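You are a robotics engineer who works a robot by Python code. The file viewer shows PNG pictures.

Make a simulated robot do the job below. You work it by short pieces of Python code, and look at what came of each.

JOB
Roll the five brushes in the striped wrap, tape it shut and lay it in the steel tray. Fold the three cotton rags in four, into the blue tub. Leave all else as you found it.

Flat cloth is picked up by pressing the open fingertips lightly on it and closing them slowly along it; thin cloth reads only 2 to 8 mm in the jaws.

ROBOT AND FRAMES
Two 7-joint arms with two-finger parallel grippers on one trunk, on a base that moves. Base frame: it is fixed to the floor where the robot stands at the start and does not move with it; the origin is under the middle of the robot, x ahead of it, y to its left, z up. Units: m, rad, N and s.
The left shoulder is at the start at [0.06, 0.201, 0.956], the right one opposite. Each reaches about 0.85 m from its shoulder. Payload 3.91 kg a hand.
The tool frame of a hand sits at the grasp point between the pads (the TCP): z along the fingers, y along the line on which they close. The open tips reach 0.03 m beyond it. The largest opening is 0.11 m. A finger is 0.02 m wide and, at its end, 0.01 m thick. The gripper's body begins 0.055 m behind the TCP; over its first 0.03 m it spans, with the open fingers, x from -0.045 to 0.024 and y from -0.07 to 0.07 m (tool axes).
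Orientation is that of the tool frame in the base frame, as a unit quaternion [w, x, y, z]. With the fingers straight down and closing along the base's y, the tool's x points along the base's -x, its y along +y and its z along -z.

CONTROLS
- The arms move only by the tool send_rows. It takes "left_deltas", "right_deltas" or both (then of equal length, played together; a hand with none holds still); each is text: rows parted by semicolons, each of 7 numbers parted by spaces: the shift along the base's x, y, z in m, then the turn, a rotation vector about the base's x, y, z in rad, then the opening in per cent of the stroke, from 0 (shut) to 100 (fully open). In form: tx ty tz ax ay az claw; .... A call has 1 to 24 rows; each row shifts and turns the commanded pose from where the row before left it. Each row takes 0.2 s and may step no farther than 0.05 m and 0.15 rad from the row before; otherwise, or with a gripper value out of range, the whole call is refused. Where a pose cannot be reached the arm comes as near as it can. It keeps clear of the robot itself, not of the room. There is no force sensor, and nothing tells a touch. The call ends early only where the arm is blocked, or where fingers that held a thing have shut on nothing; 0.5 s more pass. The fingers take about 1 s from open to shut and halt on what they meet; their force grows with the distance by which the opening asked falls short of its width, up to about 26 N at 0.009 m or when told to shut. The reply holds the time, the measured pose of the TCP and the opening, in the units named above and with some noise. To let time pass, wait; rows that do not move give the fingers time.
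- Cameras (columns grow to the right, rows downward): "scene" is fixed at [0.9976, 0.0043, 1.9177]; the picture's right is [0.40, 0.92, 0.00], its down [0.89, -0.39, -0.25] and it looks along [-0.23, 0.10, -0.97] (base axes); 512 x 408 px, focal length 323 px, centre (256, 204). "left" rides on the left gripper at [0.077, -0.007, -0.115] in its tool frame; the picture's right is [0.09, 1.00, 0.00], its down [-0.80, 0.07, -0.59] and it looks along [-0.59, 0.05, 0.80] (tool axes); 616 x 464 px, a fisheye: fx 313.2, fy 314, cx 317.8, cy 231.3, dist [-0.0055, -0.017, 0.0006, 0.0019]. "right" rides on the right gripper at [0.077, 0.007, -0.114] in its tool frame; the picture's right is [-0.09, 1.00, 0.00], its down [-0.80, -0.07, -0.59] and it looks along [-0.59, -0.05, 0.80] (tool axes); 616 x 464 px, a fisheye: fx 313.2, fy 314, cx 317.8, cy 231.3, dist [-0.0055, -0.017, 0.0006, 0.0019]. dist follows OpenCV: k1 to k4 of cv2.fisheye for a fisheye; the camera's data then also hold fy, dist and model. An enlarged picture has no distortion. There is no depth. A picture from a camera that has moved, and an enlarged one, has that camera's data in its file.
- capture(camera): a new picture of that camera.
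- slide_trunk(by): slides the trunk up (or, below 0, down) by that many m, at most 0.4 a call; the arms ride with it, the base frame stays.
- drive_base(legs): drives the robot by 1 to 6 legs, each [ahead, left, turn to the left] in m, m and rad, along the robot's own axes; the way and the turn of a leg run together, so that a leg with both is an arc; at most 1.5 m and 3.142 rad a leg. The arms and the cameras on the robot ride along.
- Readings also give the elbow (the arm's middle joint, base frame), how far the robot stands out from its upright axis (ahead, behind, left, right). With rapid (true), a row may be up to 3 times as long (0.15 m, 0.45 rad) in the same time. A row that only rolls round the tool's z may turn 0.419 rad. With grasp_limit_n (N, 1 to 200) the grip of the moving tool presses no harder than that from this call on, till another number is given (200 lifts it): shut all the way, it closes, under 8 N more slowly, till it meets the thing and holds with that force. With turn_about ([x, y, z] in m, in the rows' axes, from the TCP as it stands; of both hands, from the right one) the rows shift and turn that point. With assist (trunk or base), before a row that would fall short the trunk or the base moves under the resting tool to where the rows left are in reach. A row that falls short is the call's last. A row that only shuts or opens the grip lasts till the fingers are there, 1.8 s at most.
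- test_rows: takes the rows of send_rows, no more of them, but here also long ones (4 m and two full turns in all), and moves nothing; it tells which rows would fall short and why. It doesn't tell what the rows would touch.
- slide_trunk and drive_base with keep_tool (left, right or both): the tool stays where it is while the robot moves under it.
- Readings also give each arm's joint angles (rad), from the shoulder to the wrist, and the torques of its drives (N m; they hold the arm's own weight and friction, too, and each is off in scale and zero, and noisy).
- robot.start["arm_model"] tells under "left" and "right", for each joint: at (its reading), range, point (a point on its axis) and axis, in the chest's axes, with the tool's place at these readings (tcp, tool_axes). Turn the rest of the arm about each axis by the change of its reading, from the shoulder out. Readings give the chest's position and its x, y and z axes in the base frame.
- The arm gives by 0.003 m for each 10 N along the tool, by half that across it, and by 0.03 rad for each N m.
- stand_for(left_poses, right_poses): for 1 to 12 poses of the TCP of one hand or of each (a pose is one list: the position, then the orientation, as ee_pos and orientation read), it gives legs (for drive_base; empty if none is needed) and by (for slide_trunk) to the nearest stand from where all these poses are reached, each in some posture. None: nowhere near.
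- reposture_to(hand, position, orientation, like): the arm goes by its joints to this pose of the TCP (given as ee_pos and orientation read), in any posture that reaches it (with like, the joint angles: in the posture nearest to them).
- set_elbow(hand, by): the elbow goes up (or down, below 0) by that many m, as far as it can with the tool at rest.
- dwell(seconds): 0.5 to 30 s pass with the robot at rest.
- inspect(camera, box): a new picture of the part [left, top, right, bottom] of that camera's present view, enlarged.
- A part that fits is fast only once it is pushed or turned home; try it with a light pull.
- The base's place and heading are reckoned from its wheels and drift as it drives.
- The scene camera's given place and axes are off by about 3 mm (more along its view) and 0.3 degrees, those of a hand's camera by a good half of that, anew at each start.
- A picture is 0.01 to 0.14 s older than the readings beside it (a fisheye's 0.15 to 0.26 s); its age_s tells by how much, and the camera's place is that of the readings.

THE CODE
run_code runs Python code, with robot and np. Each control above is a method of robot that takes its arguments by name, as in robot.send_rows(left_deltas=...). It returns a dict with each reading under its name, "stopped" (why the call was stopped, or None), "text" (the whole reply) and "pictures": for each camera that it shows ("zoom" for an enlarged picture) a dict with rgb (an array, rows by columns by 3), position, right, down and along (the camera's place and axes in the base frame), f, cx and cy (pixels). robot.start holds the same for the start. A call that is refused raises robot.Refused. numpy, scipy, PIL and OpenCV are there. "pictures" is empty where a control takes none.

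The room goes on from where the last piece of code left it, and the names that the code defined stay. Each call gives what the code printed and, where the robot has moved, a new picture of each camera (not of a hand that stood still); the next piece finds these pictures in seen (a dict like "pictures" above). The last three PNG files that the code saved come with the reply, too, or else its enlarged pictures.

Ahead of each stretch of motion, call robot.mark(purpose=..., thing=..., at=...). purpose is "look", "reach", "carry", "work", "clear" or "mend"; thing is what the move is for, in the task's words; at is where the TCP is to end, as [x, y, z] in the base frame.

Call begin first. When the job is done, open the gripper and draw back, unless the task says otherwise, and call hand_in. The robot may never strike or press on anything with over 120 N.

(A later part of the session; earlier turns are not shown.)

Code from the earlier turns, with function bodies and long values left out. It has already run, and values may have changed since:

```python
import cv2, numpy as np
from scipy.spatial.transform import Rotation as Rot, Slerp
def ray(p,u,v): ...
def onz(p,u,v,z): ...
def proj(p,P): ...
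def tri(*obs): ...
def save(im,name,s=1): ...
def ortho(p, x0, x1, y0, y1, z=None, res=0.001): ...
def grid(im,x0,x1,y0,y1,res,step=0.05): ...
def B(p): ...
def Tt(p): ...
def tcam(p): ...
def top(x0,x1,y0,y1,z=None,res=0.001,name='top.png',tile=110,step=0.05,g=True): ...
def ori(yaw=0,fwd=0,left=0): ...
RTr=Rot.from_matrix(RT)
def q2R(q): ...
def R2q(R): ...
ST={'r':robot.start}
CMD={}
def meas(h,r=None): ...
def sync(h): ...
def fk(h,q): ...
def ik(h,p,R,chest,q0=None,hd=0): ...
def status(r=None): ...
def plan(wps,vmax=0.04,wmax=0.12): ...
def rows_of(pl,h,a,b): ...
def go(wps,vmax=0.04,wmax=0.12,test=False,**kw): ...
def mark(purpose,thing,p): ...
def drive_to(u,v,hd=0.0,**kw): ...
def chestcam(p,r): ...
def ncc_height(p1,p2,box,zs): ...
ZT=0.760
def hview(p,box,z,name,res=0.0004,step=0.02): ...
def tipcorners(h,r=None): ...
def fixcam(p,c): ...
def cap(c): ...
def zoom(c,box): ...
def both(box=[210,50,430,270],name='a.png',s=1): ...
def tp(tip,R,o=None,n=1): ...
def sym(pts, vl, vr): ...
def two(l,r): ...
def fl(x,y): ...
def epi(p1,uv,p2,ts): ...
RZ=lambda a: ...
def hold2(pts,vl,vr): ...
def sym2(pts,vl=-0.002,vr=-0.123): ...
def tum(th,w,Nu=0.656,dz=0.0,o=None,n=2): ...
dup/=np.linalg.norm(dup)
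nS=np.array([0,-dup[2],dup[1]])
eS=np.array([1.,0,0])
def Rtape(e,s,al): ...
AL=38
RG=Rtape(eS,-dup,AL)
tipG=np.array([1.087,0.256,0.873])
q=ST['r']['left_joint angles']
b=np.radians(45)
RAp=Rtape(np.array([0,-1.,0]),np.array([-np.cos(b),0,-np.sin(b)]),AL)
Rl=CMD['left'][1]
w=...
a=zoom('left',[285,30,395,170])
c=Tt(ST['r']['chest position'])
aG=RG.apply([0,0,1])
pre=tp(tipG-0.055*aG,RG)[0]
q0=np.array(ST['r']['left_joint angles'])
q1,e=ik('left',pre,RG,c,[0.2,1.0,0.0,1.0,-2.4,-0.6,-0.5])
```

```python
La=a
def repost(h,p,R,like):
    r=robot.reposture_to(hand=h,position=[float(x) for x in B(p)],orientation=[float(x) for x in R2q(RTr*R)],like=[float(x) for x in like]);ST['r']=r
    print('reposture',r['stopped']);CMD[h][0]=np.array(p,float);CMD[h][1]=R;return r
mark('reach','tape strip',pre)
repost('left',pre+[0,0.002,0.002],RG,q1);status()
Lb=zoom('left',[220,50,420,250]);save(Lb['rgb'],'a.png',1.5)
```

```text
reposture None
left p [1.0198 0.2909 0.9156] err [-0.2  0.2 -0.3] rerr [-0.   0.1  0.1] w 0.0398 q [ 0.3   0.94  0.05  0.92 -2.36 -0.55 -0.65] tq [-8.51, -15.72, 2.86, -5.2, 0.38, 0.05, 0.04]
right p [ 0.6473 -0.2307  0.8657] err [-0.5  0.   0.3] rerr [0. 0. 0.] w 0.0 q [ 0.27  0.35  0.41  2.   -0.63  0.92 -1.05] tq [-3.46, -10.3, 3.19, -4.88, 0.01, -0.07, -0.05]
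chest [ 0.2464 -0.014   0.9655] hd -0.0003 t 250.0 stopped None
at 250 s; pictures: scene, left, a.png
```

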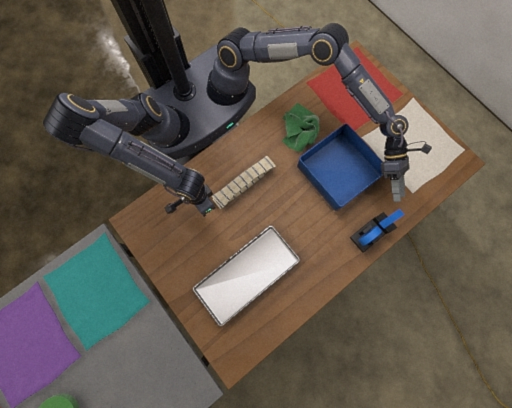

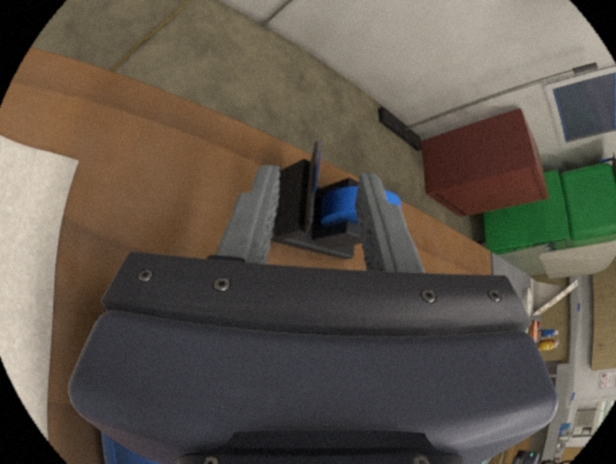

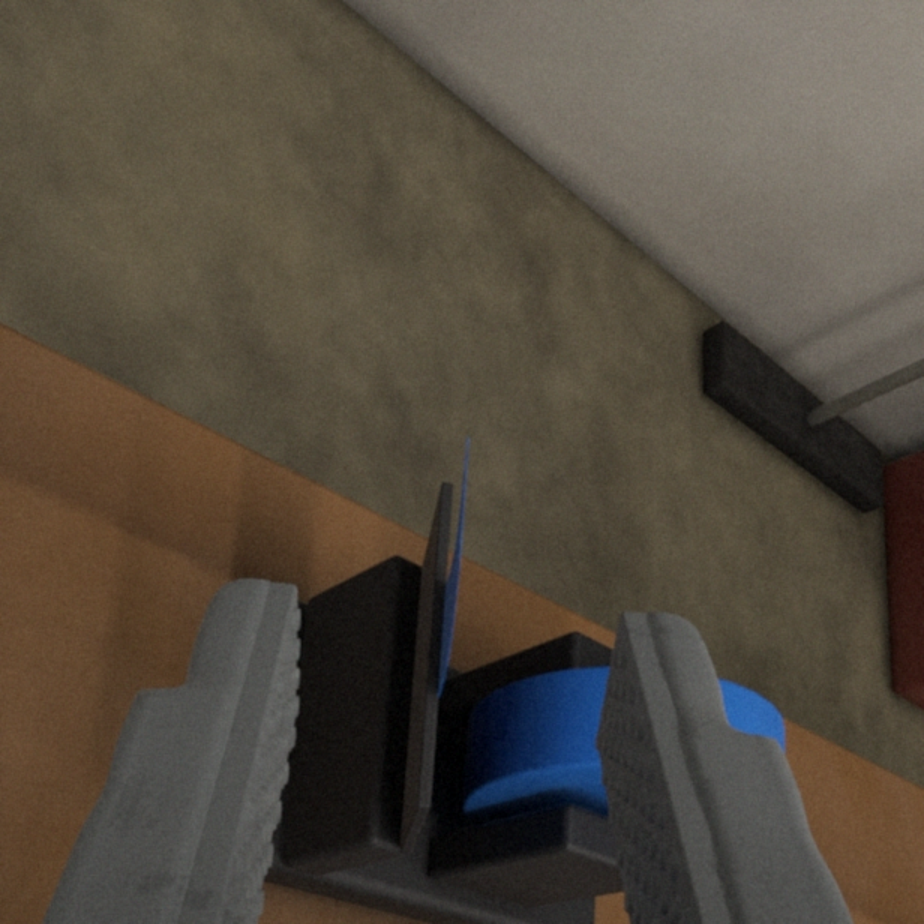

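```python
Cf,res=tri((La,604/1.5,122/1.5),(Lb,469/1.5,437/1.5));print('far corner',Cf,res)
print('ramp far corner',*tri((La,531/1.5,288/1.5),(Lb,447/1.5,483/1.5)))
T=Cf-0.005*eS-0.013*dup;print(T,tipG)
assert np.linalg.norm(T-tipG)<0.008
mark('reach','tape strip',tp(T,RG)[0])
go({'left':[tp(T-0.015*aG,RG,0.028,2),tp(T,RG,0.022,2)]});status()
Lc=zoom('left',[240,90,400,250]);save(Lc['rgb'],'a.png',1.3)
s=zoom('scene',[365,185,425,245]);save(s['rgb'],'b.png',1.6)
```

```text
far corner [1.0934 0.2657 0.8849] [0.0019, 0.0019]
ramp far corner [1.1158 0.2357 0.845 ] [0.0018, 0.0018]
[1.0884 0.2575 0.8747] [1.087 0.256 0.873]
left p [1.0644 0.2689 0.8891] err [-0.3 -0.2 -0. ] rerr [ 0.   0.3 -0.2] w 0.0238 q [ 0.23  1.14 -0.03  0.62 -2.39 -0.62 -0.53] tq [-8.39, -17.66, 2.26, -5.32, 0.5, 0.24, -0.1]
right p [ 0.6472 -0.2308  0.8657] err [-0.5 -0.1  0.3] rerr [0. 0. 0.] w 0.0 q [ 0.27  0.35  0.41  2.   -0.63  0.92 -1.05] tq [-3.39, -10.81, 3.23, -4.83, 0.0, -0.06, -0.04]
chest [ 0.2465 -0.0141  0.9655] hd -0.0003 t 251.3 stopped None
at 251 s; pictures: scene, left, a.png, b.png
```

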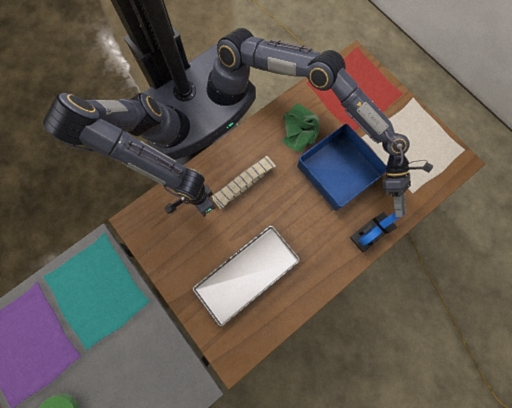

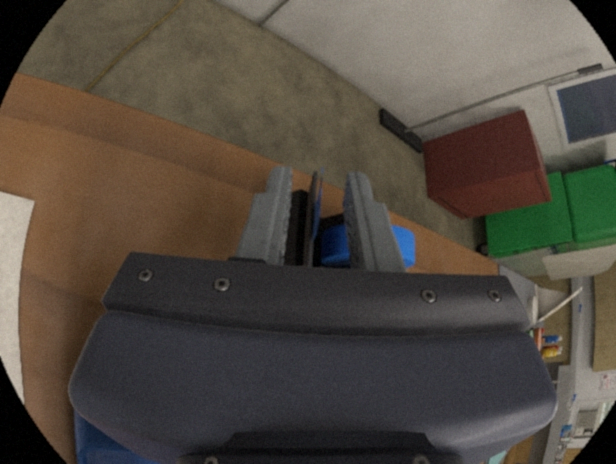

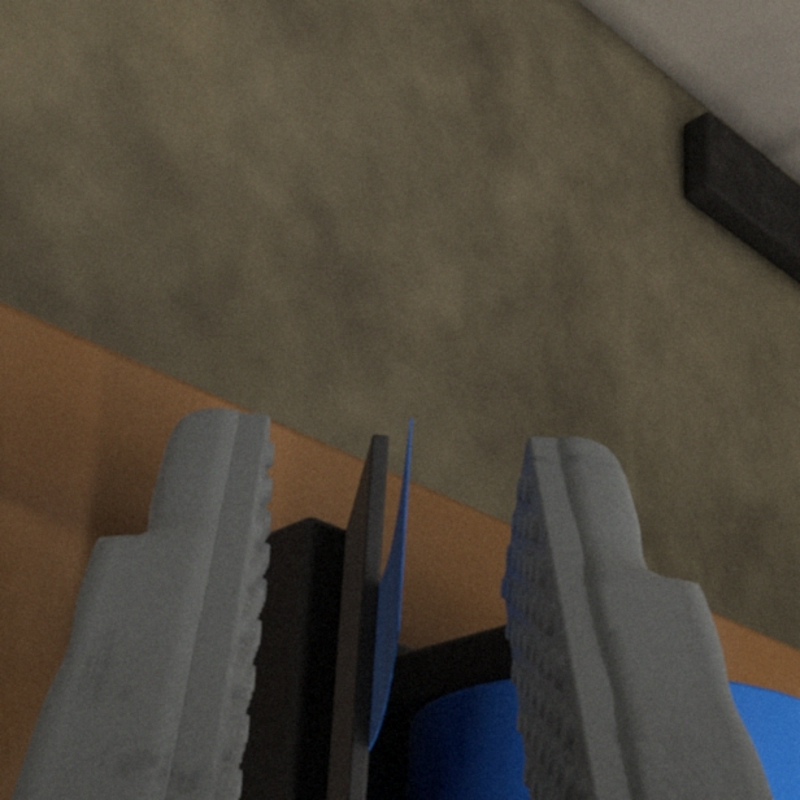

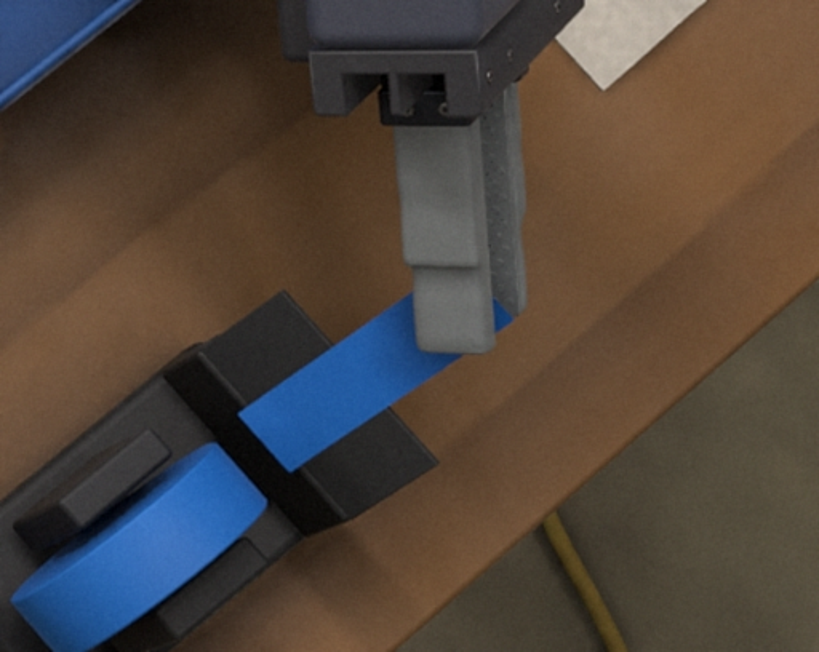

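```python
mark('work','tape strip',tp(T+0.03*dup,RG)[0])
go({'left':[(None,None,0.0)]},grasp_limit_n=20);status()
go({'left':[tp(T+0.03*dup+0.004*nS,RG,None,4)]});status()
Lc=zoom('left',[240,90,400,250]);save(Lc['rgb'],'a.png',1.3)
s=zoom('scene',[345,185,425,255]);save(s['rgb'],'b.png',1.6)
```

```text
left p [1.0643 0.2689 0.8889] err [-0.4 -0.1 -0.2] rerr [-0.   0.4 -0.2] w 0.0014 q [ 0.23  1.14 -0.04  0.62 -2.39 -0.62 -0.52] tq [-9.32, -16.94, 1.52, -6.04, 0.32, 0.04, 0.01]
right p [ 0.6474 -0.2307  0.8657] err [-0.4  0.   0.3] rerr [0. 0. 0.] w 0.0 q [ 0.27  0.35  0.41  2.   -0.63  0.92 -1.05] tq [-3.24, -10.9, 3.11, -4.42, 0.0, -0.08, -0.05]
chest [ 0.2464 -0.014   0.9655] hd -0.0003 t 252.1 stopped None
left p [1.065  0.2852 0.9141] err [ 0.3  0.5 -1. ] rerr [-0.   0.1  0.1] w 0.0014 q [ 0.23  1.13 -0.07  0.57 -2.4  -0.68 -0.47] tq [-8.83, -17.18, 1.7, -6.28, 0.45, 0.26, -0.04]
right p [ 0.6476 -0.2303  0.8655] err [-0.2  0.4  0.1] rerr [-0.  -0.   0.1] w 0.0 q [ 0.27  0.35  0.41  2.   -0.63  0.92 -1.05] tq [-3.45, -10.53, 3.09, -4.94, 0.04, 0.0, -0.08]
chest [ 0.2466 -0.0139  0.9656] hd -0.0003 t 253.4 stopped None
at 253 s; pictures: scene, left, a.png, b.png
```

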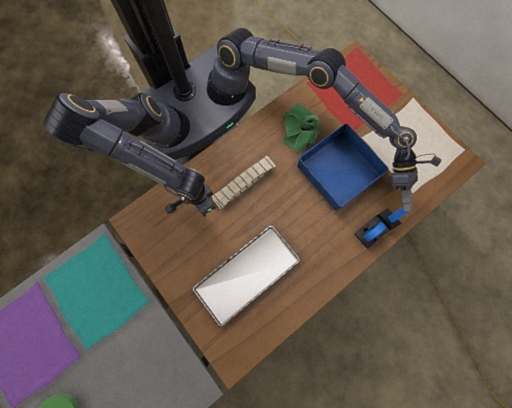

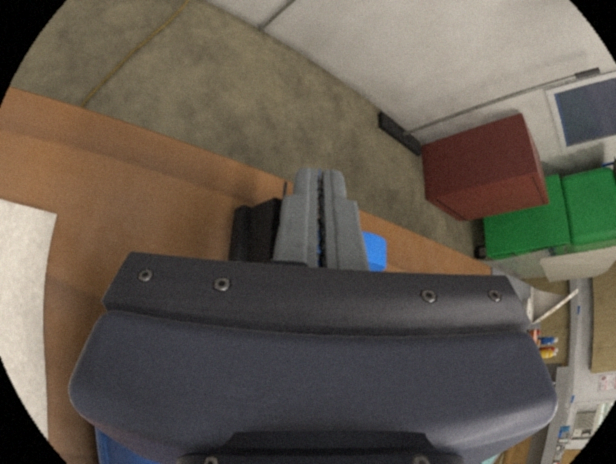

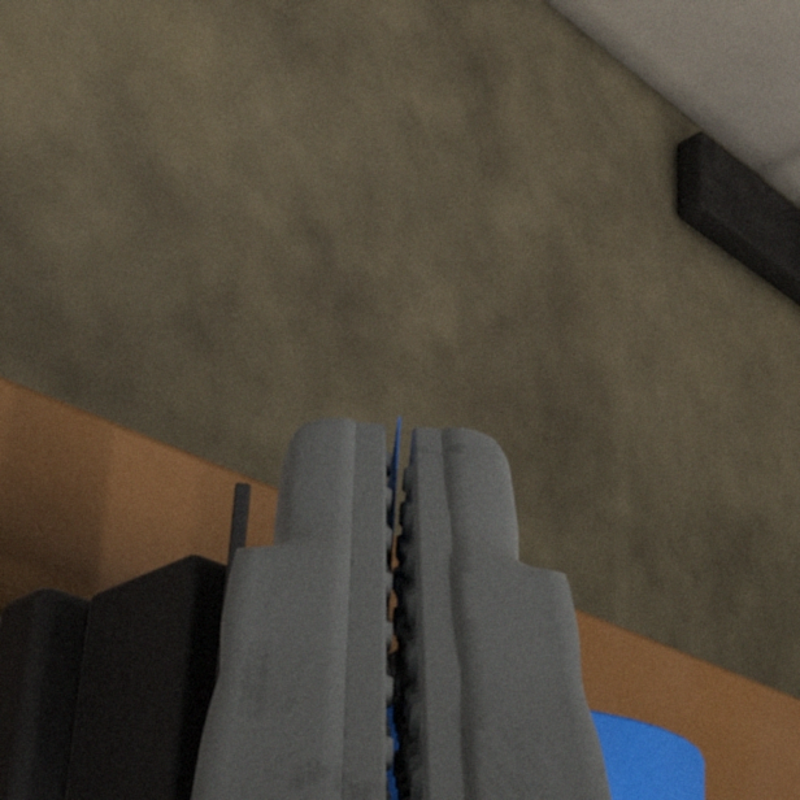

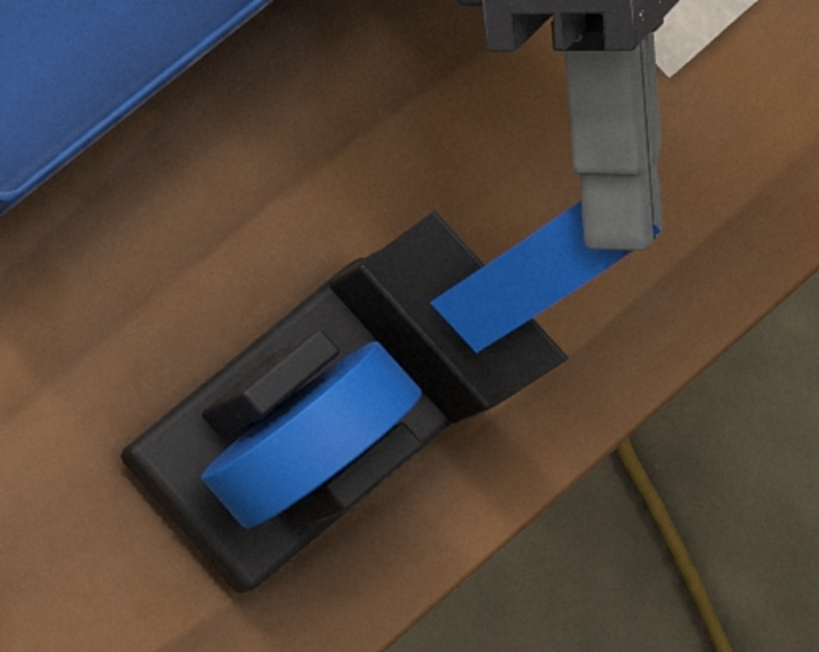

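```python
t=top(1.0,1.16,0.08,0.40,z=ZT,res=0.0004,name='a.png',tile=70,step=0.02)
t=top(0.58,0.78,-0.24,0.12,z=0.785,res=0.0003,name='b.png',tile=70,step=0.02)
Rr=zoom('right',[290,160,390,265]);save(Rr['rgb'],'c.png',1.2)
```

```text
at 253 s; pictures: a.png, b.png, c.png
```

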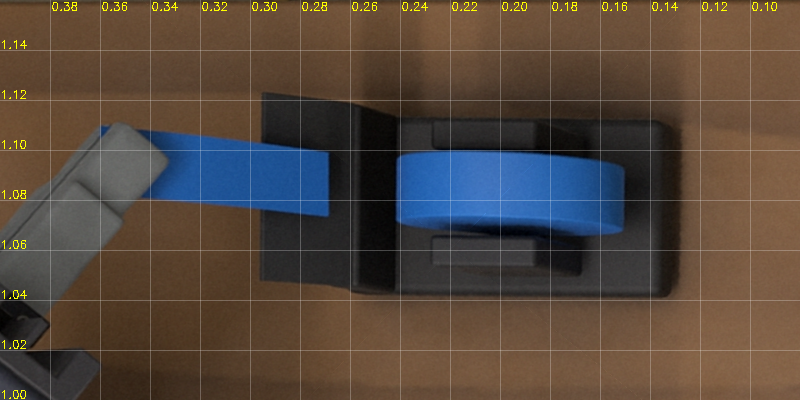

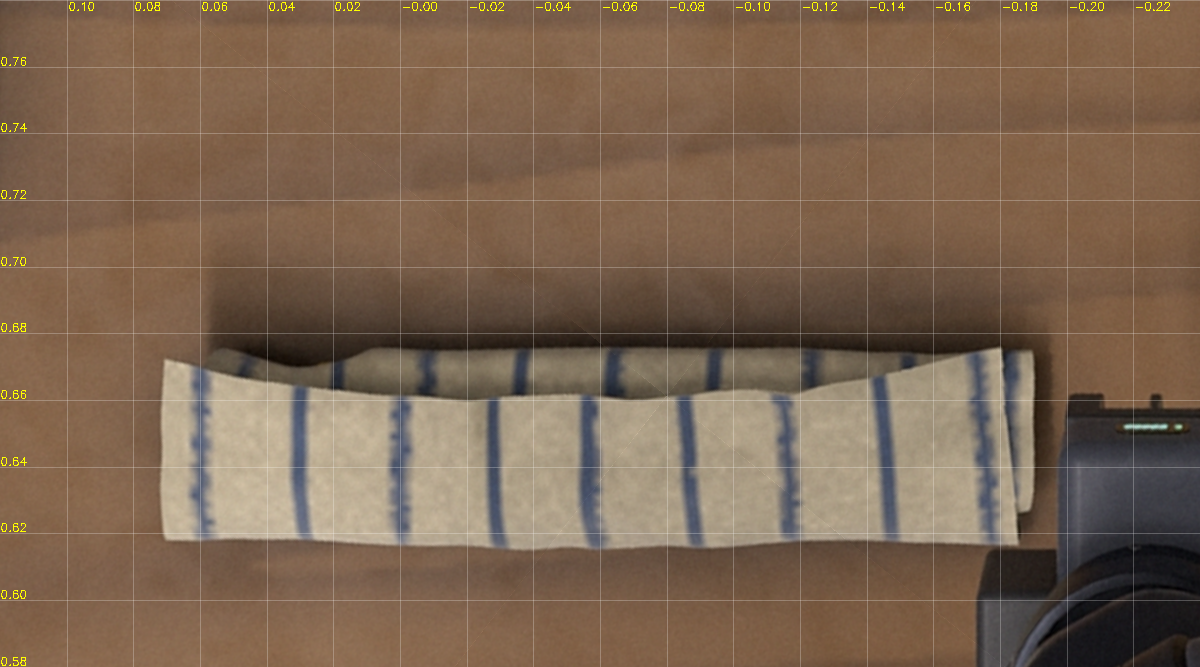

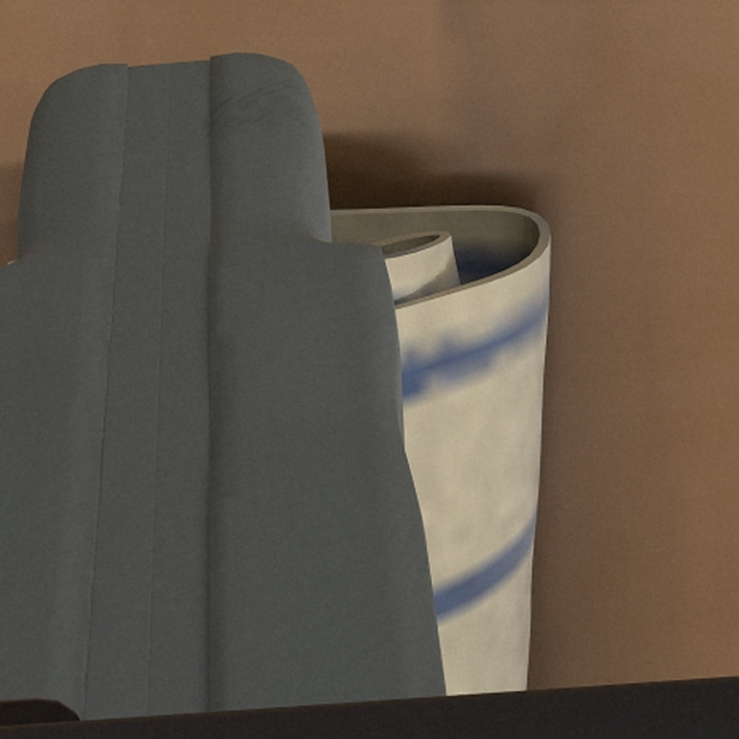

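```python
from scipy.spatial import cKDTree
def boxpts(lo,hi,st=0.006):
    g=np.stack(np.meshgrid(*[np.linspace(a,b,max(2,int((b-a)/st)+1)) for a,b in zip(lo,hi)],indexing='ij'),-1).reshape(-1,3)
    return g[(np.isclose(g,lo)|np.isclose(g,hi)).any(1)]
def handpts(w=0.0,fingers=True):
    P=[boxpts((-0.024,-0.066,-0.115),(0.024,0.066,-0.055)),boxpts((-0.046,-0.024,-0.115),(-0.024,0.024,-0.062)),boxpts((0.06,-0.022,-0.14),(0.10,0.022,-0.10))]
    t=np.linspace(0,6.28,40);P+=[np.c_[0.048*np.cos(t),0.048*np.sin(t),np.full(40,z)] for z in np.arange(-0.115,-0.17,-0.008)]
    rs=np.random.RandomState(0).normal(size=(500,3));P.append(rs/np.linalg.norm(rs,axis=1)[:,None]*0.066+[0,0,-0.205])
    if fingers:
        for s in(-1,1):
            P.append(boxpts((-0.01,w/2,-0.003),(0.01,w/2+0.01,0.03),0.004)*[1,s,1]);P.append(boxpts((-0.011,w/2,-0.055),(0.011,w/2+0.019,-0.003),0.005)*[1,s,1])
    return np.vstack(P)
def world(pose,w=0.0,fingers=True): return pose[1].apply(handpts(w,fingers))+pose[0]
def gap(pl,pr,wl=0,wr=0): return round(float(cKDTree(world(pl,wl)).query(world(pr,wr))[0].min()),4)
def tubgap(pose,w=0):
    P=world(pose,w);m=(P[:,0]>0.71)&(P[:,0]<0.95)&(P[:,1]>0.125)&(P[:,1]<0.37);return round(float(P[m,2].min()-0.845),3) if m.any() else None
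def Rapp(beta):
    b=np.radians(beta);return Rtape(np.array([0,-1.,0]),np.array([-np.cos(b),0,-np.sin(b)]),AL)
for beta,T_ in[(45,(0.665,-0.067,0.85)),(35,(0.675,-0.067,0.83)),(35,(0.69,-0.067,0.805)),(28,(0.685,-0.067,0.815))]:
    pl=tp(T_,Rapp(beta))
    print(beta,T_,'minz',world(pl)[:,2].min().round(3),'tub',tubgap(pl),[(u,gap(pl,tp((u,-0.06,0.79),ori(90,f,l)))) for u,f,l in[(0.63,0,0),(0.63,10,8),(0.65,10,8),(0.66,15,8)]])
```

```text
45 (0.665, -0.067, 0.85) minz 0.827 tub 0.042 [(0.63, 0.0011), (0.63, 0.0035), (0.65, 0.0015), (0.66, 0.0006)]
35 (0.675, -0.067, 0.83) minz 0.795 tub 0.003 [(0.63, 0.0073), (0.63, 0.0209), (0.65, 0.0026), (0.66, 0.0009)]
35 (0.69, -0.067, 0.805) minz 0.77 tub -0.022 [(0.63, 0.0257), (0.63, 0.0389), (0.65, 0.0207), (0.66, 0.0121)]
28 (0.685, -0.067, 0.815) minz 0.772 tub -0.026 [(0.63, 0.0245), (0.63, 0.0311), (0.65, 0.0122), (0.66, 0.0081)]
at 253 s; pictures: none, as the robot has not moved
```

```python
status()
p=cap('scene'); save(p['rgb'],'s.png') if False else None
print(RG,T,dup,nS,eS)
top(0.42,1.18,-0.55,0.72,0.77,0.0012,'top.png')
```

```text
left p [1.065  0.2852 0.9141] err [ 0.3  0.5 -1. ] rerr [-0.   0.1  0.1] w 0.0014 q [ 0.23  1.13 -0.07  0.57 -2.4  -0.68 -0.47] tq [-8.83, -17.18, 1.7, -6.28, 0.45, 0.26, -0.04]
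right p [ 0.6476 -0.2303  0.8655] err [-0.2  0.4  0.1] rerr [-0.  -0.   0.1] w 0.0 q [ 0.27  0.35  0.41  2.   -0.63  0.92 -1.05] tq [-3.45, -10.53, 3.09, -4.94, 0.04, 0.0, -0.08]
chest [ 0.2466 -0.0139  0.9656] hd -0.0003 t 253.4 stopped None
Rotation.from_matrix(array([[ 0.6157,  0.    ,  0.788 ],
                            [ 0.4924, -0.7808, -0.3847],
                            [ 0.6153,  0.6248, -0.4807]])) [1.0884 0.2575 0.8747] [0.     0.6248 0.7808] [ 0.     -0.7808  0.6248] [1. 0. 0.]
at 253 s; pictures: top.png
```

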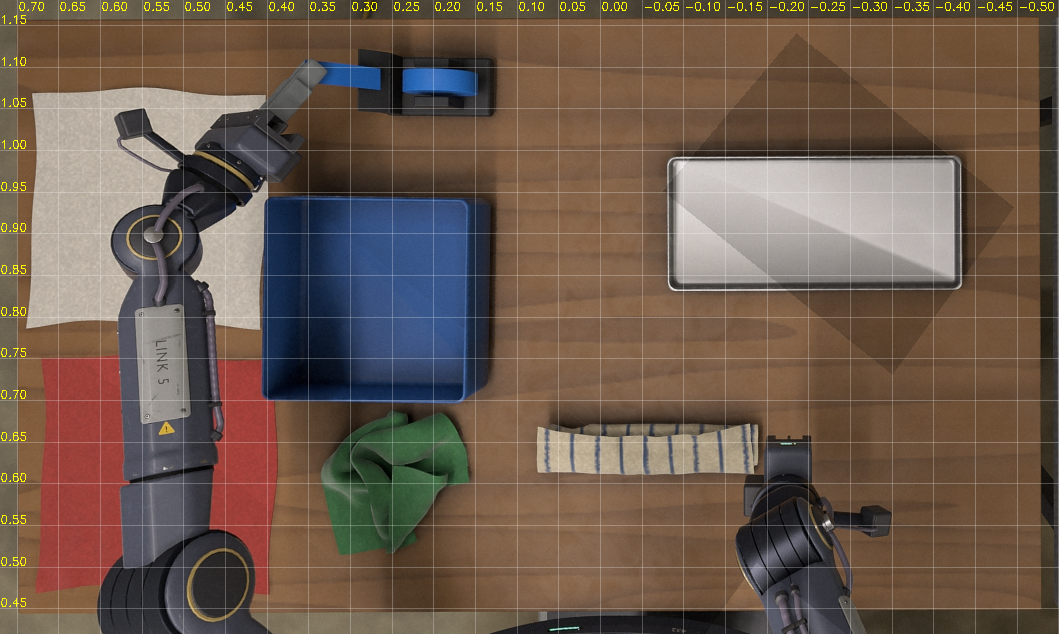

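```python
print(Rapp(45).as_matrix().round(3)); print(Rapp(0).as_matrix().round(3))
pl=cap('left'); pr=cap('right')
from PIL import Image
Image.fromarray(np.hstack([pl['rgb'],pr['rgb']])).save('a.png')
```

```text
[[ 0.557 -0.707 -0.435]
 [-0.616 -0.    -0.788]
 [ 0.557  0.707 -0.435]]
[[ 0.788  0.    -0.616]
 [-0.616 -0.    -0.788]
 [ 0.     1.     0.   ]]
at 253 s; pictures: a.png
```

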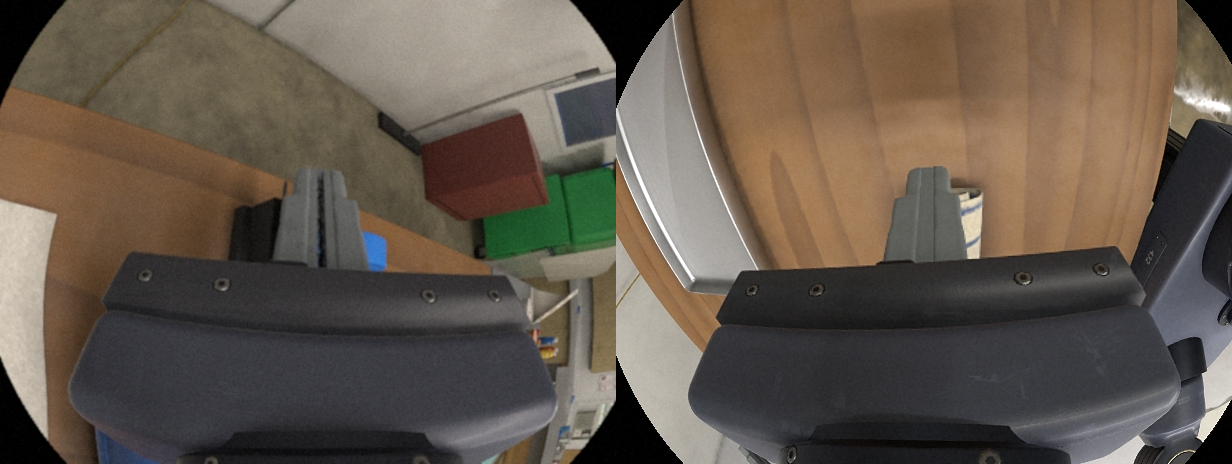

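```python
def Rapp2(beta,gam=0,psi=0):
    b,g=np.radians([beta,gam]);s=np.array([-np.cos(b),0,-np.sin(b)]);n=np.array([-np.sin(b),0,np.cos(b)])
    e=np.cos(g)*np.array([0,-1.,0])-np.sin(g)*n
    return RZ(psi)*Rtape(e,s,AL)
ch=np.array([0.2466,-0.0139,0.9656])
for beta,gam in [(35,0),(35,10),(35,15),(30,15),(30,20),(25,20),(40,10)]:
    b=np.radians(beta)
    tan=np.array([0.624,-0.075,0.787]); Tp=tan+0.060*np.array([np.cos(b),0,np.sin(b)])
    L=tp(Tp,Rapp2(beta,gam))
    out=[]
    for f,l in [(0,10),(10,10),(15,15),(20,15)]:
        Rr=tp([0.630,-0.068,0.788],ori(90,f,l)); out.append(gap(L,Rr))
    q=ik('left',L[0],L[1],ch,[0.03,1.03,0.17,1.42,-2.57,-1.24,-1.32])
    print(beta,gam,Tp.round(3),'tub',tubgap(L),'minz',world(L)[:,2].min().round(3),'gaps',out,q)
```

```text
35 0 [ 0.673 -0.075  0.821] tub -0.005 minz 0.787 gaps [0.0121, 0.0181, 0.0214, 0.0247] (array([ 0.0048,  1.083 ,  0.1756,  1.4047, -2.5256, -1.2971, -1.2017]), 0.0)
35 10 [ 0.673 -0.075  0.821] tub 0.023 minz 0.799 gaps [0.0115, 0.0177, 0.0208, 0.024] (array([-0.0513,  0.9919,  0.1257,  1.4988, -2.5156, -1.1706, -1.0933]), 0.0)
35 15 [ 0.673 -0.075  0.821] tub 0.037 minz 0.806 gaps [0.0115, 0.0176, 0.0205, 0.0238] (array([-0.0875,  0.9503,  0.0977,  1.5394, -2.5149, -1.1118, -1.031 ]), 0.0)
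30 15 [ 0.676 -0.075  0.817] tub 0.025 minz 0.797 gaps [0.0148, 0.0206, 0.0239, 0.0272] (array([-0.0815,  1.0005,  0.0895,  1.4779, -2.5127, -1.1846, -0.9717]), 0.0)
30 20 [ 0.676 -0.075  0.817] tub 0.042 minz 0.804 gaps [0.0146, 0.0204, 0.0238, 0.0271] (array([-0.1226,  0.9625,  0.0585,  1.5118, -2.5181, -1.1335, -0.904 ]), 0.0)
25 20 [ 0.678 -0.075  0.812] tub 0.027 minz 0.796 gaps [0.0174, 0.0237, 0.0272, 0.0304] (array([-0.1139,  1.0141,  0.0525,  1.4493, -2.5158, -1.2074, -0.8463]), 0.0)
40 10 [ 0.67  -0.075  0.826] tub 0.035 minz 0.808 gaps [0.0084, 0.0149, 0.0176, 0.0207] (array([-0.0551,  0.9429,  0.1358,  1.5595, -2.5181, -1.0989, -1.1535]), 0.0)
at 253 s; pictures: none, as the robot has not moved
```

```python
RA=Rapp2(30,15)
tip0=CMD['left'][0]+CMD['left'][1].apply([0,0,0.03]); print(tip0)
from scipy.spatial.transform import Slerp
sl=Slerp([0,1],Rot.concatenate([RG,RA]))
Lw=[tp(tip0+0.015*nS+[0,0,0.025],RG),tp([1.00,0.17,0.975],sl(0.3)),tp([0.82,0.02,0.95],sl(0.75)),tp([0.705,-0.07,0.875],RA),tp([0.682,-0.075,0.842],RA,None,3)]
q=np.array(ST['r']['left_joint angles'])
for w in Lw:
    q,e=ik('left',w[0],w[1],ch,q); print(q.round(2),e,tubgap(w))
RP=ori(90,10,12)
Rw=[None,None,tp([0.635,-0.19,0.84],ori(90,3,4)),tp([0.622,-0.125,0.832],RP),tp([0.620,-0.105,0.826],RP,None,3)]
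print([gap(Lw[i],Rw[i]) for i in (2,3,4)])
go({'left':Lw,'right':Rw},test=True)
```

```text
[1.0884 0.2732 0.9006]
[ 0.18  1.09 -0.11  0.55 -2.43 -0.71 -0.38] 0.0 0.116
[ 0.13  0.94 -0.05  0.7  -2.47 -1.08 -0.46] 0.0 0.123
[ 0.03  0.83  0.09  1.13 -2.54 -1.33 -0.65] 0.0 0.092
[-0.06  0.95  0.16  1.35 -2.58 -1.3  -0.81] 0.0 0.081
[-0.05  0.97  0.17  1.46 -2.57 -1.2  -0.88] 0.0 0.05
[0.2217, 0.0707, 0.0495]
18 rows: every row is in reach
at 253 s; pictures: scene
```

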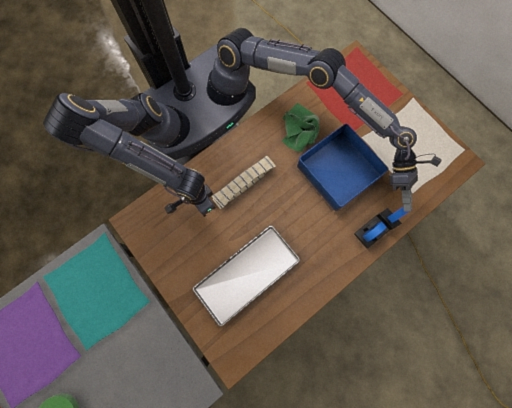

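```python
mark('carry','tape strip to the rolled wrap',Lw[-1][0])
go({'left':Lw,'right':Rw},vmax=0.035,wmax=0.11); status()
top(0.52,0.80,-0.25,0.12,0.80,0.0005,'top.png',step=0.02)
```

```text
left p [ 0.6948 -0.0524  0.8558] err [-0.2 -0.2 -0.7] rerr [-0.   0.   0.2] w 0.0014 q [-0.06  0.96  0.14  1.47 -2.55 -1.2  -0.9 ] tq [-7.26, -13.64, 4.4, -3.7, 0.53, -0.67, 0.03]
right p [ 0.6142 -0.1117  0.8552] err [-0.6 -0.5  0.3] rerr [-0.   0.2 -0. ] w 0.0 q [ 0.08  0.37  0.45  2.21 -0.66  0.58 -0.71] tq [-3.01, -9.84, 3.13, -4.51, 0.07, -0.35, -0.06]
chest [ 0.2461 -0.0144  0.9652] hd -0.0003 t 258.3 stopped None
at 258 s; pictures: scene, right, left, top.png
```

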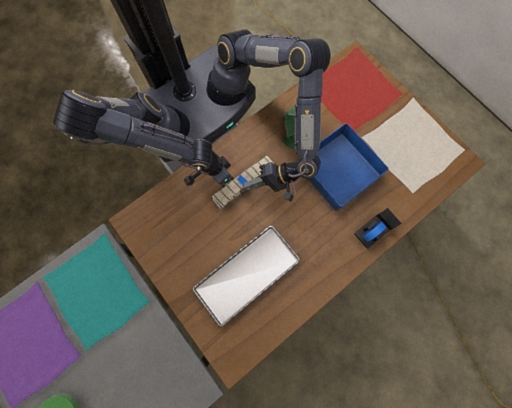

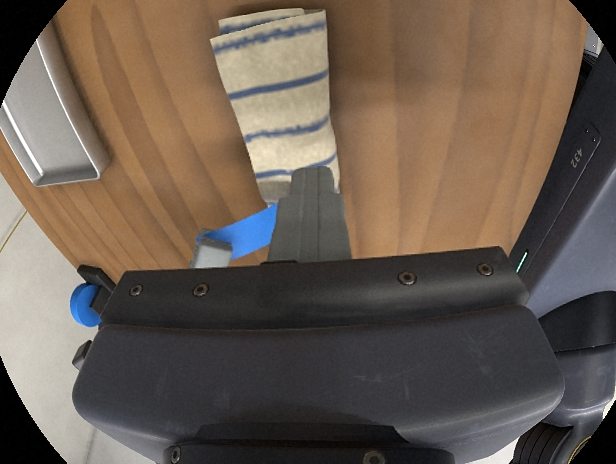

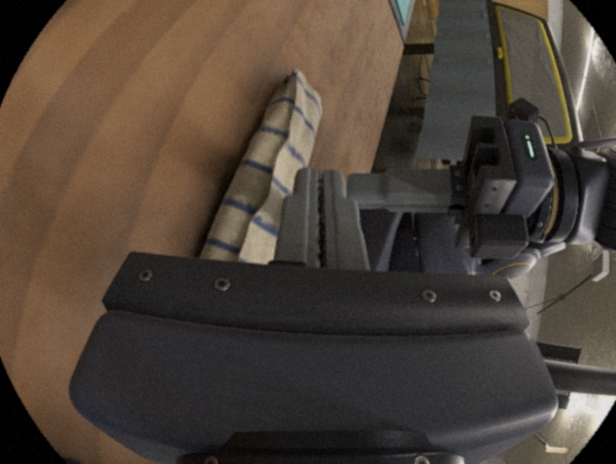

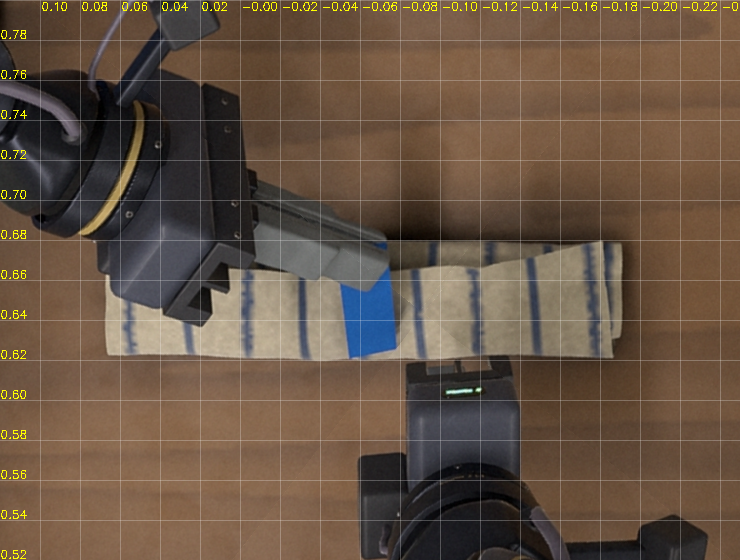

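```python
zl=zoom('left',[190,60,400,270]); zr=zoom('right',[170,100,380,290])
zl['rgb'].shape,zr['rgb'].shape
import cv2
def side(ps,name='a.png',h=620):
    Image.fromarray(np.hstack([cv2.resize(p['rgb'],(int(p['rgb'].shape[1]*h/p['rgb'].shape[0]),h)) for p in ps])).save(name)
side([zl,zr]); print(zl['rgb'].shape,zr['rgb'].shape)
```

```text
(616, 616, 3) (616, 616, 3)
at 258 s; pictures: a.png
```

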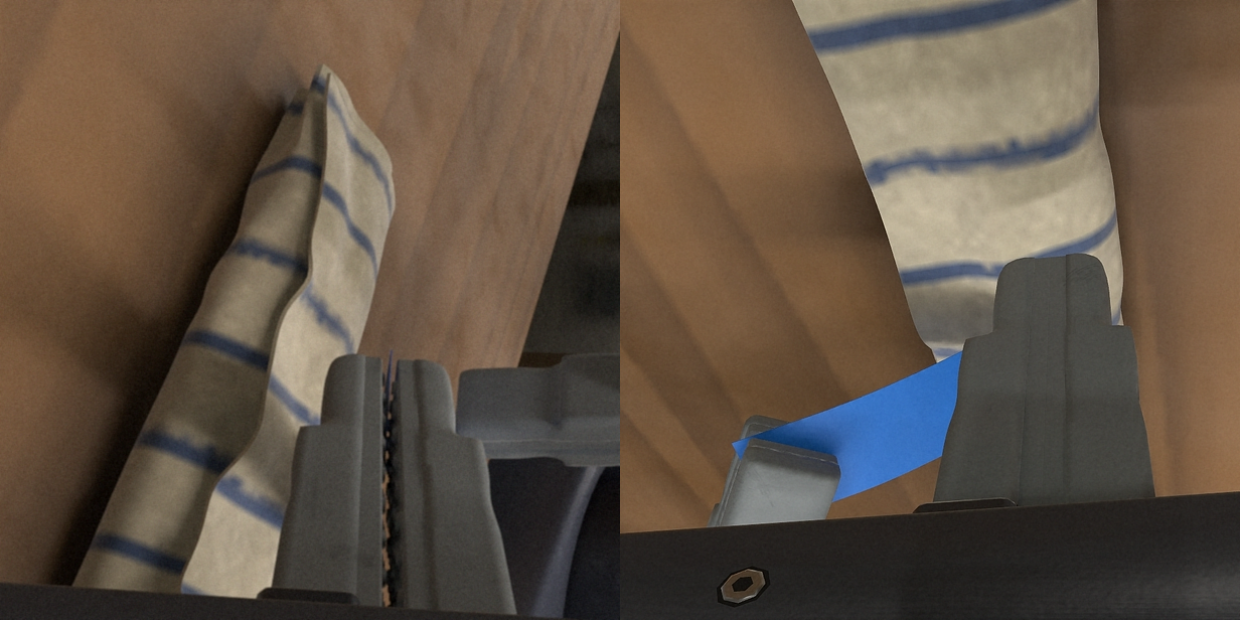

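```python
k=616/620
def onv(p,x,y,v):
    o,d=ray(p,x,y); return o+d*(v-o[1])/d[1]
def onu(p,x,y,u):
    o,d=ray(p,x,y); return o+d*(u-o[0])/d[0]
Ls=[(328,95),(323,178),(308,290),(272,378),(220,480)]
Rs=[(190,40),(245,178),(283,280),(315,355)]
for a in Ls:
    print(a,[(np.round(X,3).tolist(),e) for X,e in [tri((zl,a[0]*k,a[1]*k),(zr,b[0]*k,b[1]*k)) for b in Rs] if e[0]<0.004])
for a in Ls: print('u=.662',onu(zl,a[0]*k,a[1]*k,0.662).round(3))
# strip edge predicted vs seen
b=np.radians(30);g=np.radians(15);sA=np.array([-np.cos(b),0,-np.sin(b)]);nA=np.array([-np.sin(b),0,np.cos(b)]);eA=np.cos(g)*np.array([0,-1.,0])-np.sin(g)*nA
tip=CMD['left'][0]+RA.apply([0,0,0.03])
for d in (-0.013,0,0.02,0.04,0.06,0.077):
    print(d,proj(zr,tip+d*sA+0.005*eA).round()/k+[620,0],proj(zr,tip+d*sA-0.019*eA).round()/k+[620,0])
zs=zoom('scene',[215,150,275,210]);save(zs['rgb'],'b.png',1.5);print(zs['rgb'].shape)
for d in (0,0.04,0.077): print(d,(proj(zs,tip+d*sA+0.005*eA)*1.5).round(),(proj(zs,tip+d*sA-0.019*eA)*1.5).round())
```

```text
(328, 95) []
(323, 178) [([0.672, -0.146, 0.792], [0.0021, 0.0021])]
(308, 290) [([0.667, -0.116, 0.796], [0.0002, 0.0002])]
(272, 378) [([0.666, -0.088, 0.796], [0.0012, 0.0012])]
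(220, 480) [([0.665, -0.059, 0.792], [0.0012, 0.0012])]
u=.662 [ 0.662 -0.195  0.768]
u=.662 [ 0.662 -0.16   0.78 ]
u=.662 [ 0.662 -0.12   0.791]
u=.662 [ 0.662 -0.092  0.791]
u=.662 [ 0.662 -0.061  0.788]
-0.013 [725.6818 449.9026] [768.961  529.4156]
0 [783.0519 429.7727] [821.2987 510.2922]
0.02 [868.6039 400.5844] [900.8117 481.1039]
0.04 [951.1364 372.4026] [977.3052 453.9286]
0.06 [1031.6558  345.2273] [1051.7857  426.7532]
0.077 [1097.0779  323.0844] [1113.1818  404.6104]
(408, 512, 3)
0 [388. 388.] [435. 336.]
0.04 [328. 330.] [375. 279.]
0.077 [276. 280.] [321. 230.]
at 258 s; pictures: b.png
```

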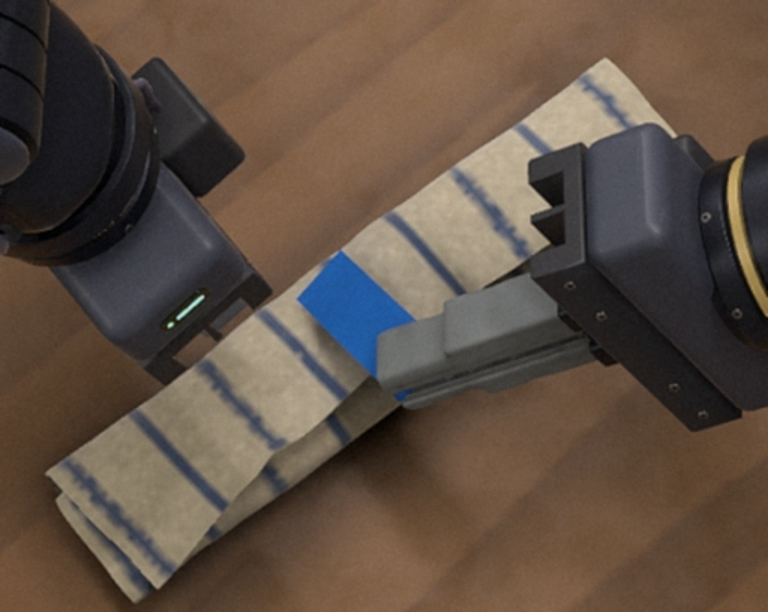

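```python
Lw=[tp([0.678,-0.075,0.847],RA),tp([0.667,-0.075,0.845],RA,None,2)]
Rw=[None,tp([0.632,-0.100,0.826],RP,None,2)]
print(gap(Lw[-1],Rw[-1]),tubgap(Lw[-1]))
mark('carry','tape strip onto the flap',Lw[-1][0])
go({'left':Lw,'right':Rw}); status()
zr=zoom('right',[190,100,400,290]);zs=zoom('scene',[215,150,275,210]);side([zs,zr])
tip=CMD['left'][0]+RA.apply([0,0,0.03])
for d in (0,0.04,0.06,0.077): print(d,(proj(zs,tip+d*sA+0.005*eA)*620/408).round(),(proj(zs,tip+d*sA-0.019*eA)*620/408).round(),proj(zr,tip+d*sA+0.005*eA).round()/k+[778,0])
```

```text
0.0275 0.053
left p [ 0.6797 -0.0529  0.8593] err [-0.2 -0.7 -0.2] rerr [-0.   0.   0.2] w 0.0014 q [-0.07  0.92  0.14  1.53 -2.54 -1.17 -0.92] tq [-6.9, -12.88, 3.93, -3.53, 0.53, -0.71, -0.03]
right p [ 0.6267 -0.1069  0.8544] err [-0.1 -0.6 -0.5] rerr [-0.   0.2 -0. ] w 0.0 q [ 0.06  0.4   0.44  2.16 -0.67  0.6  -0.71] tq [-3.78, -10.51, 3.32, -4.27, 0.08, -0.34, -0.01]
chest [ 0.2461 -0.0144  0.9652] hd -0.0003 t 259.3 stopped None
0 [365. 357.] [413. 304.] [979.2987 433.7987]
0.04 [305. 300.] [352. 248.] [1157.4481  370.3896]
0.06 [277. 272.] [323. 221.] [1240.987   341.2013]
0.077 [253. 249.] [298. 198.] [1310.4351  317.0455]
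at 259 s; pictures: scene, right, left, a.png
```

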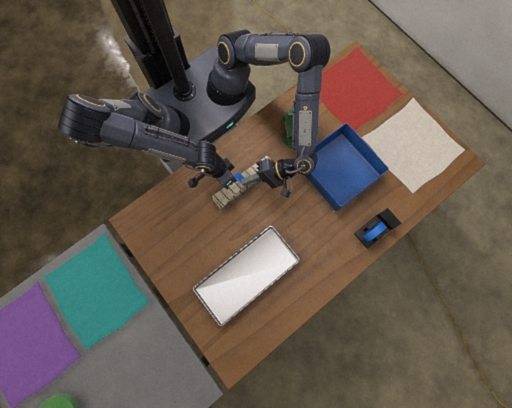

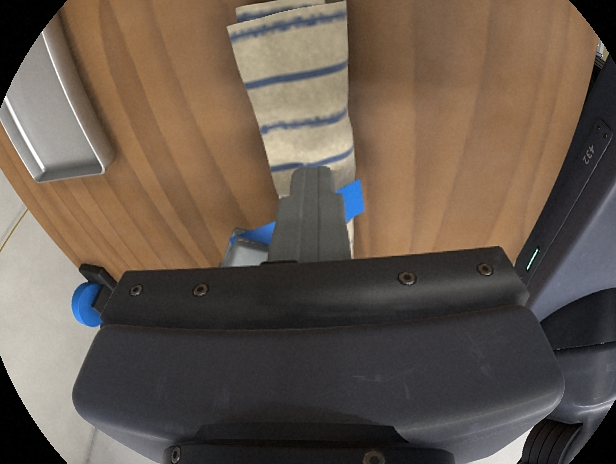

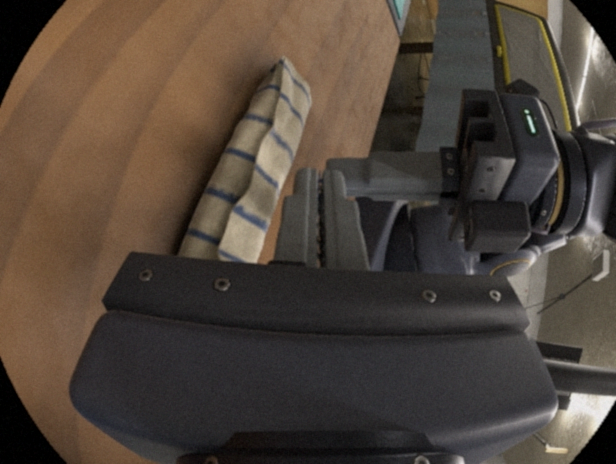

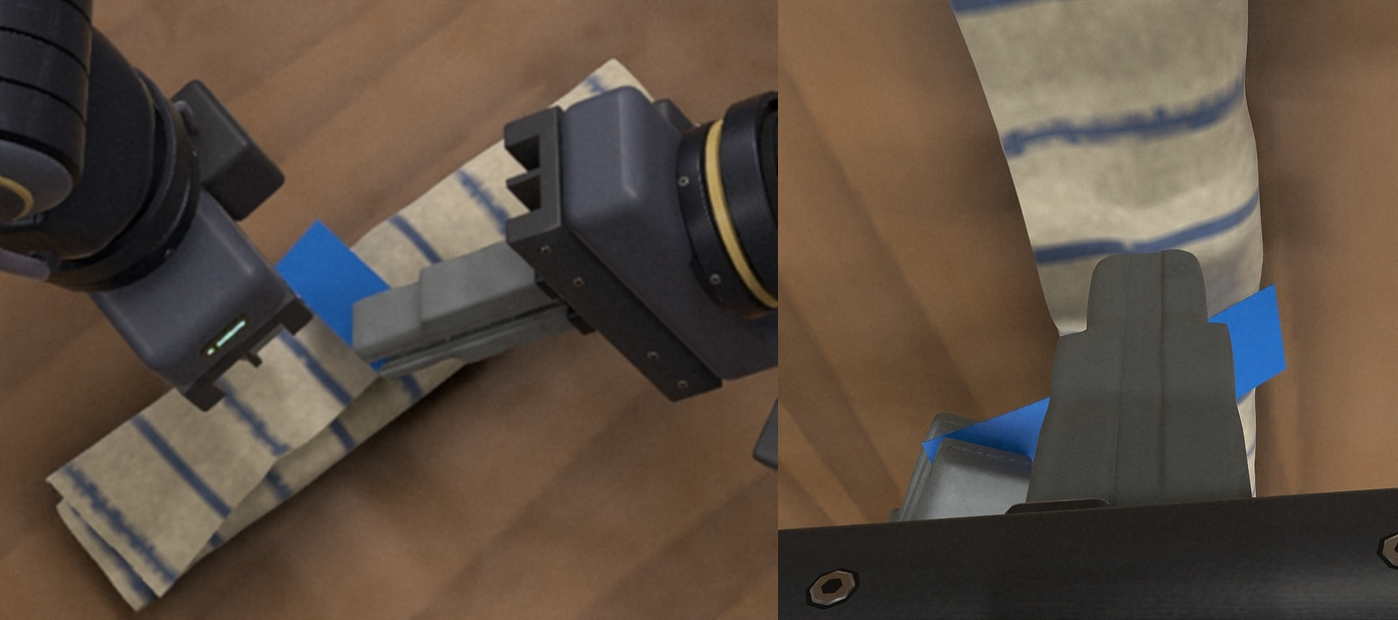

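```python
ks=408/620
A=tri((zs,318*ks,219*ks),(zr,(1285-778)*k,370*k));print('left corner',A)
Bc=tri((zs,273*ks,268*ks),(zr,(1274-778)*k,285*k));print('right corner',Bc)
print('tip',tip, 'len',np.linalg.norm((A[0]+Bc[0])/2-(tip-0.007*eA)))
print((A[0]-tip)@sA,(A[0]-tip)@nA,(Bc[0]-tip)@sA,(Bc[0]-tip)@nA)
print([onz(zr,(1258-778)*k,y*k,0.78).round(3) for y in (200,280,450)])
```

```text
left corner (array([ 0.6056, -0.0544,  0.7982]), [0.0014, 0.0014])
right corner (array([ 0.6085, -0.0774,  0.793 ]), [0.0016, 0.0016])
tip [ 0.667 -0.075  0.845] len 0.07805458987635674
0.07661859111992869 -0.009860172787348074 0.07664426462512185 -0.0158278109566028
[array([ 0.614, -0.093,  0.78 ]), array([ 0.615, -0.07 ,  0.78 ]), array([ 0.616, -0.001,  0.78 ])]
at 259 s; pictures: none, as the robot has not moved
```

```python
RP2=ori(90,12,12)
Lw=[tp([0.667,-0.075,0.826],RA,None,2),tp([0.674,-0.075,0.816],RA,None,2),tp([0.675,-0.075,0.814],RA,None,2),None]
Rw=[tp([0.628,-0.090,0.826],RP2,None,2),tp([0.630,-0.068,0.815],RP2,None,2),tp([0.635,-0.067,0.797],RP2,None,2),tp([0.636,-0.067,0.790],RP2,None,2)]
print([gap(a or Lw[2],b) for a,b in zip(Lw,Rw)],tubgap(Lw[2]),world(Lw[2])[:,2].min())
mark('work','tape: press it on the flap',Rw[-1][0])
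go({'left':Lw,'right':Rw}); status()
zr=zoom('right',[210,100,420,290]);zl=zoom('left',[190,60,400,270]);side([zl,zr])
```

```text
[0.0192, 0.0224, 0.0204, 0.016] 0.022 0.7938246906406088
left p [ 0.6878 -0.0524  0.8279] err [-0.1 -0.2 -0.6] rerr [-0.1 -0.   0.1] w 0.0014 q [-0.05  1.    0.13  1.49 -2.54 -1.16 -0.96] tq [-7.14, -13.55, 4.0, -4.0, 0.67, -0.67, 0.01]
right p [ 0.6291 -0.0736  0.8196] err [-0.7 -0.4  0.9] rerr [0.2 0.  0.3] w 0.0 q [-0.12  0.53  0.3   2.18 -0.89  0.45 -0.43] tq [-3.23, -10.0, 2.7, -2.98, 0.08, -0.14, -0.05]
chest [ 0.2462 -0.0142  0.9652] hd -0.0003 t 261.9 stopped None
at 262 s; pictures: scene, right, left, a.png
```

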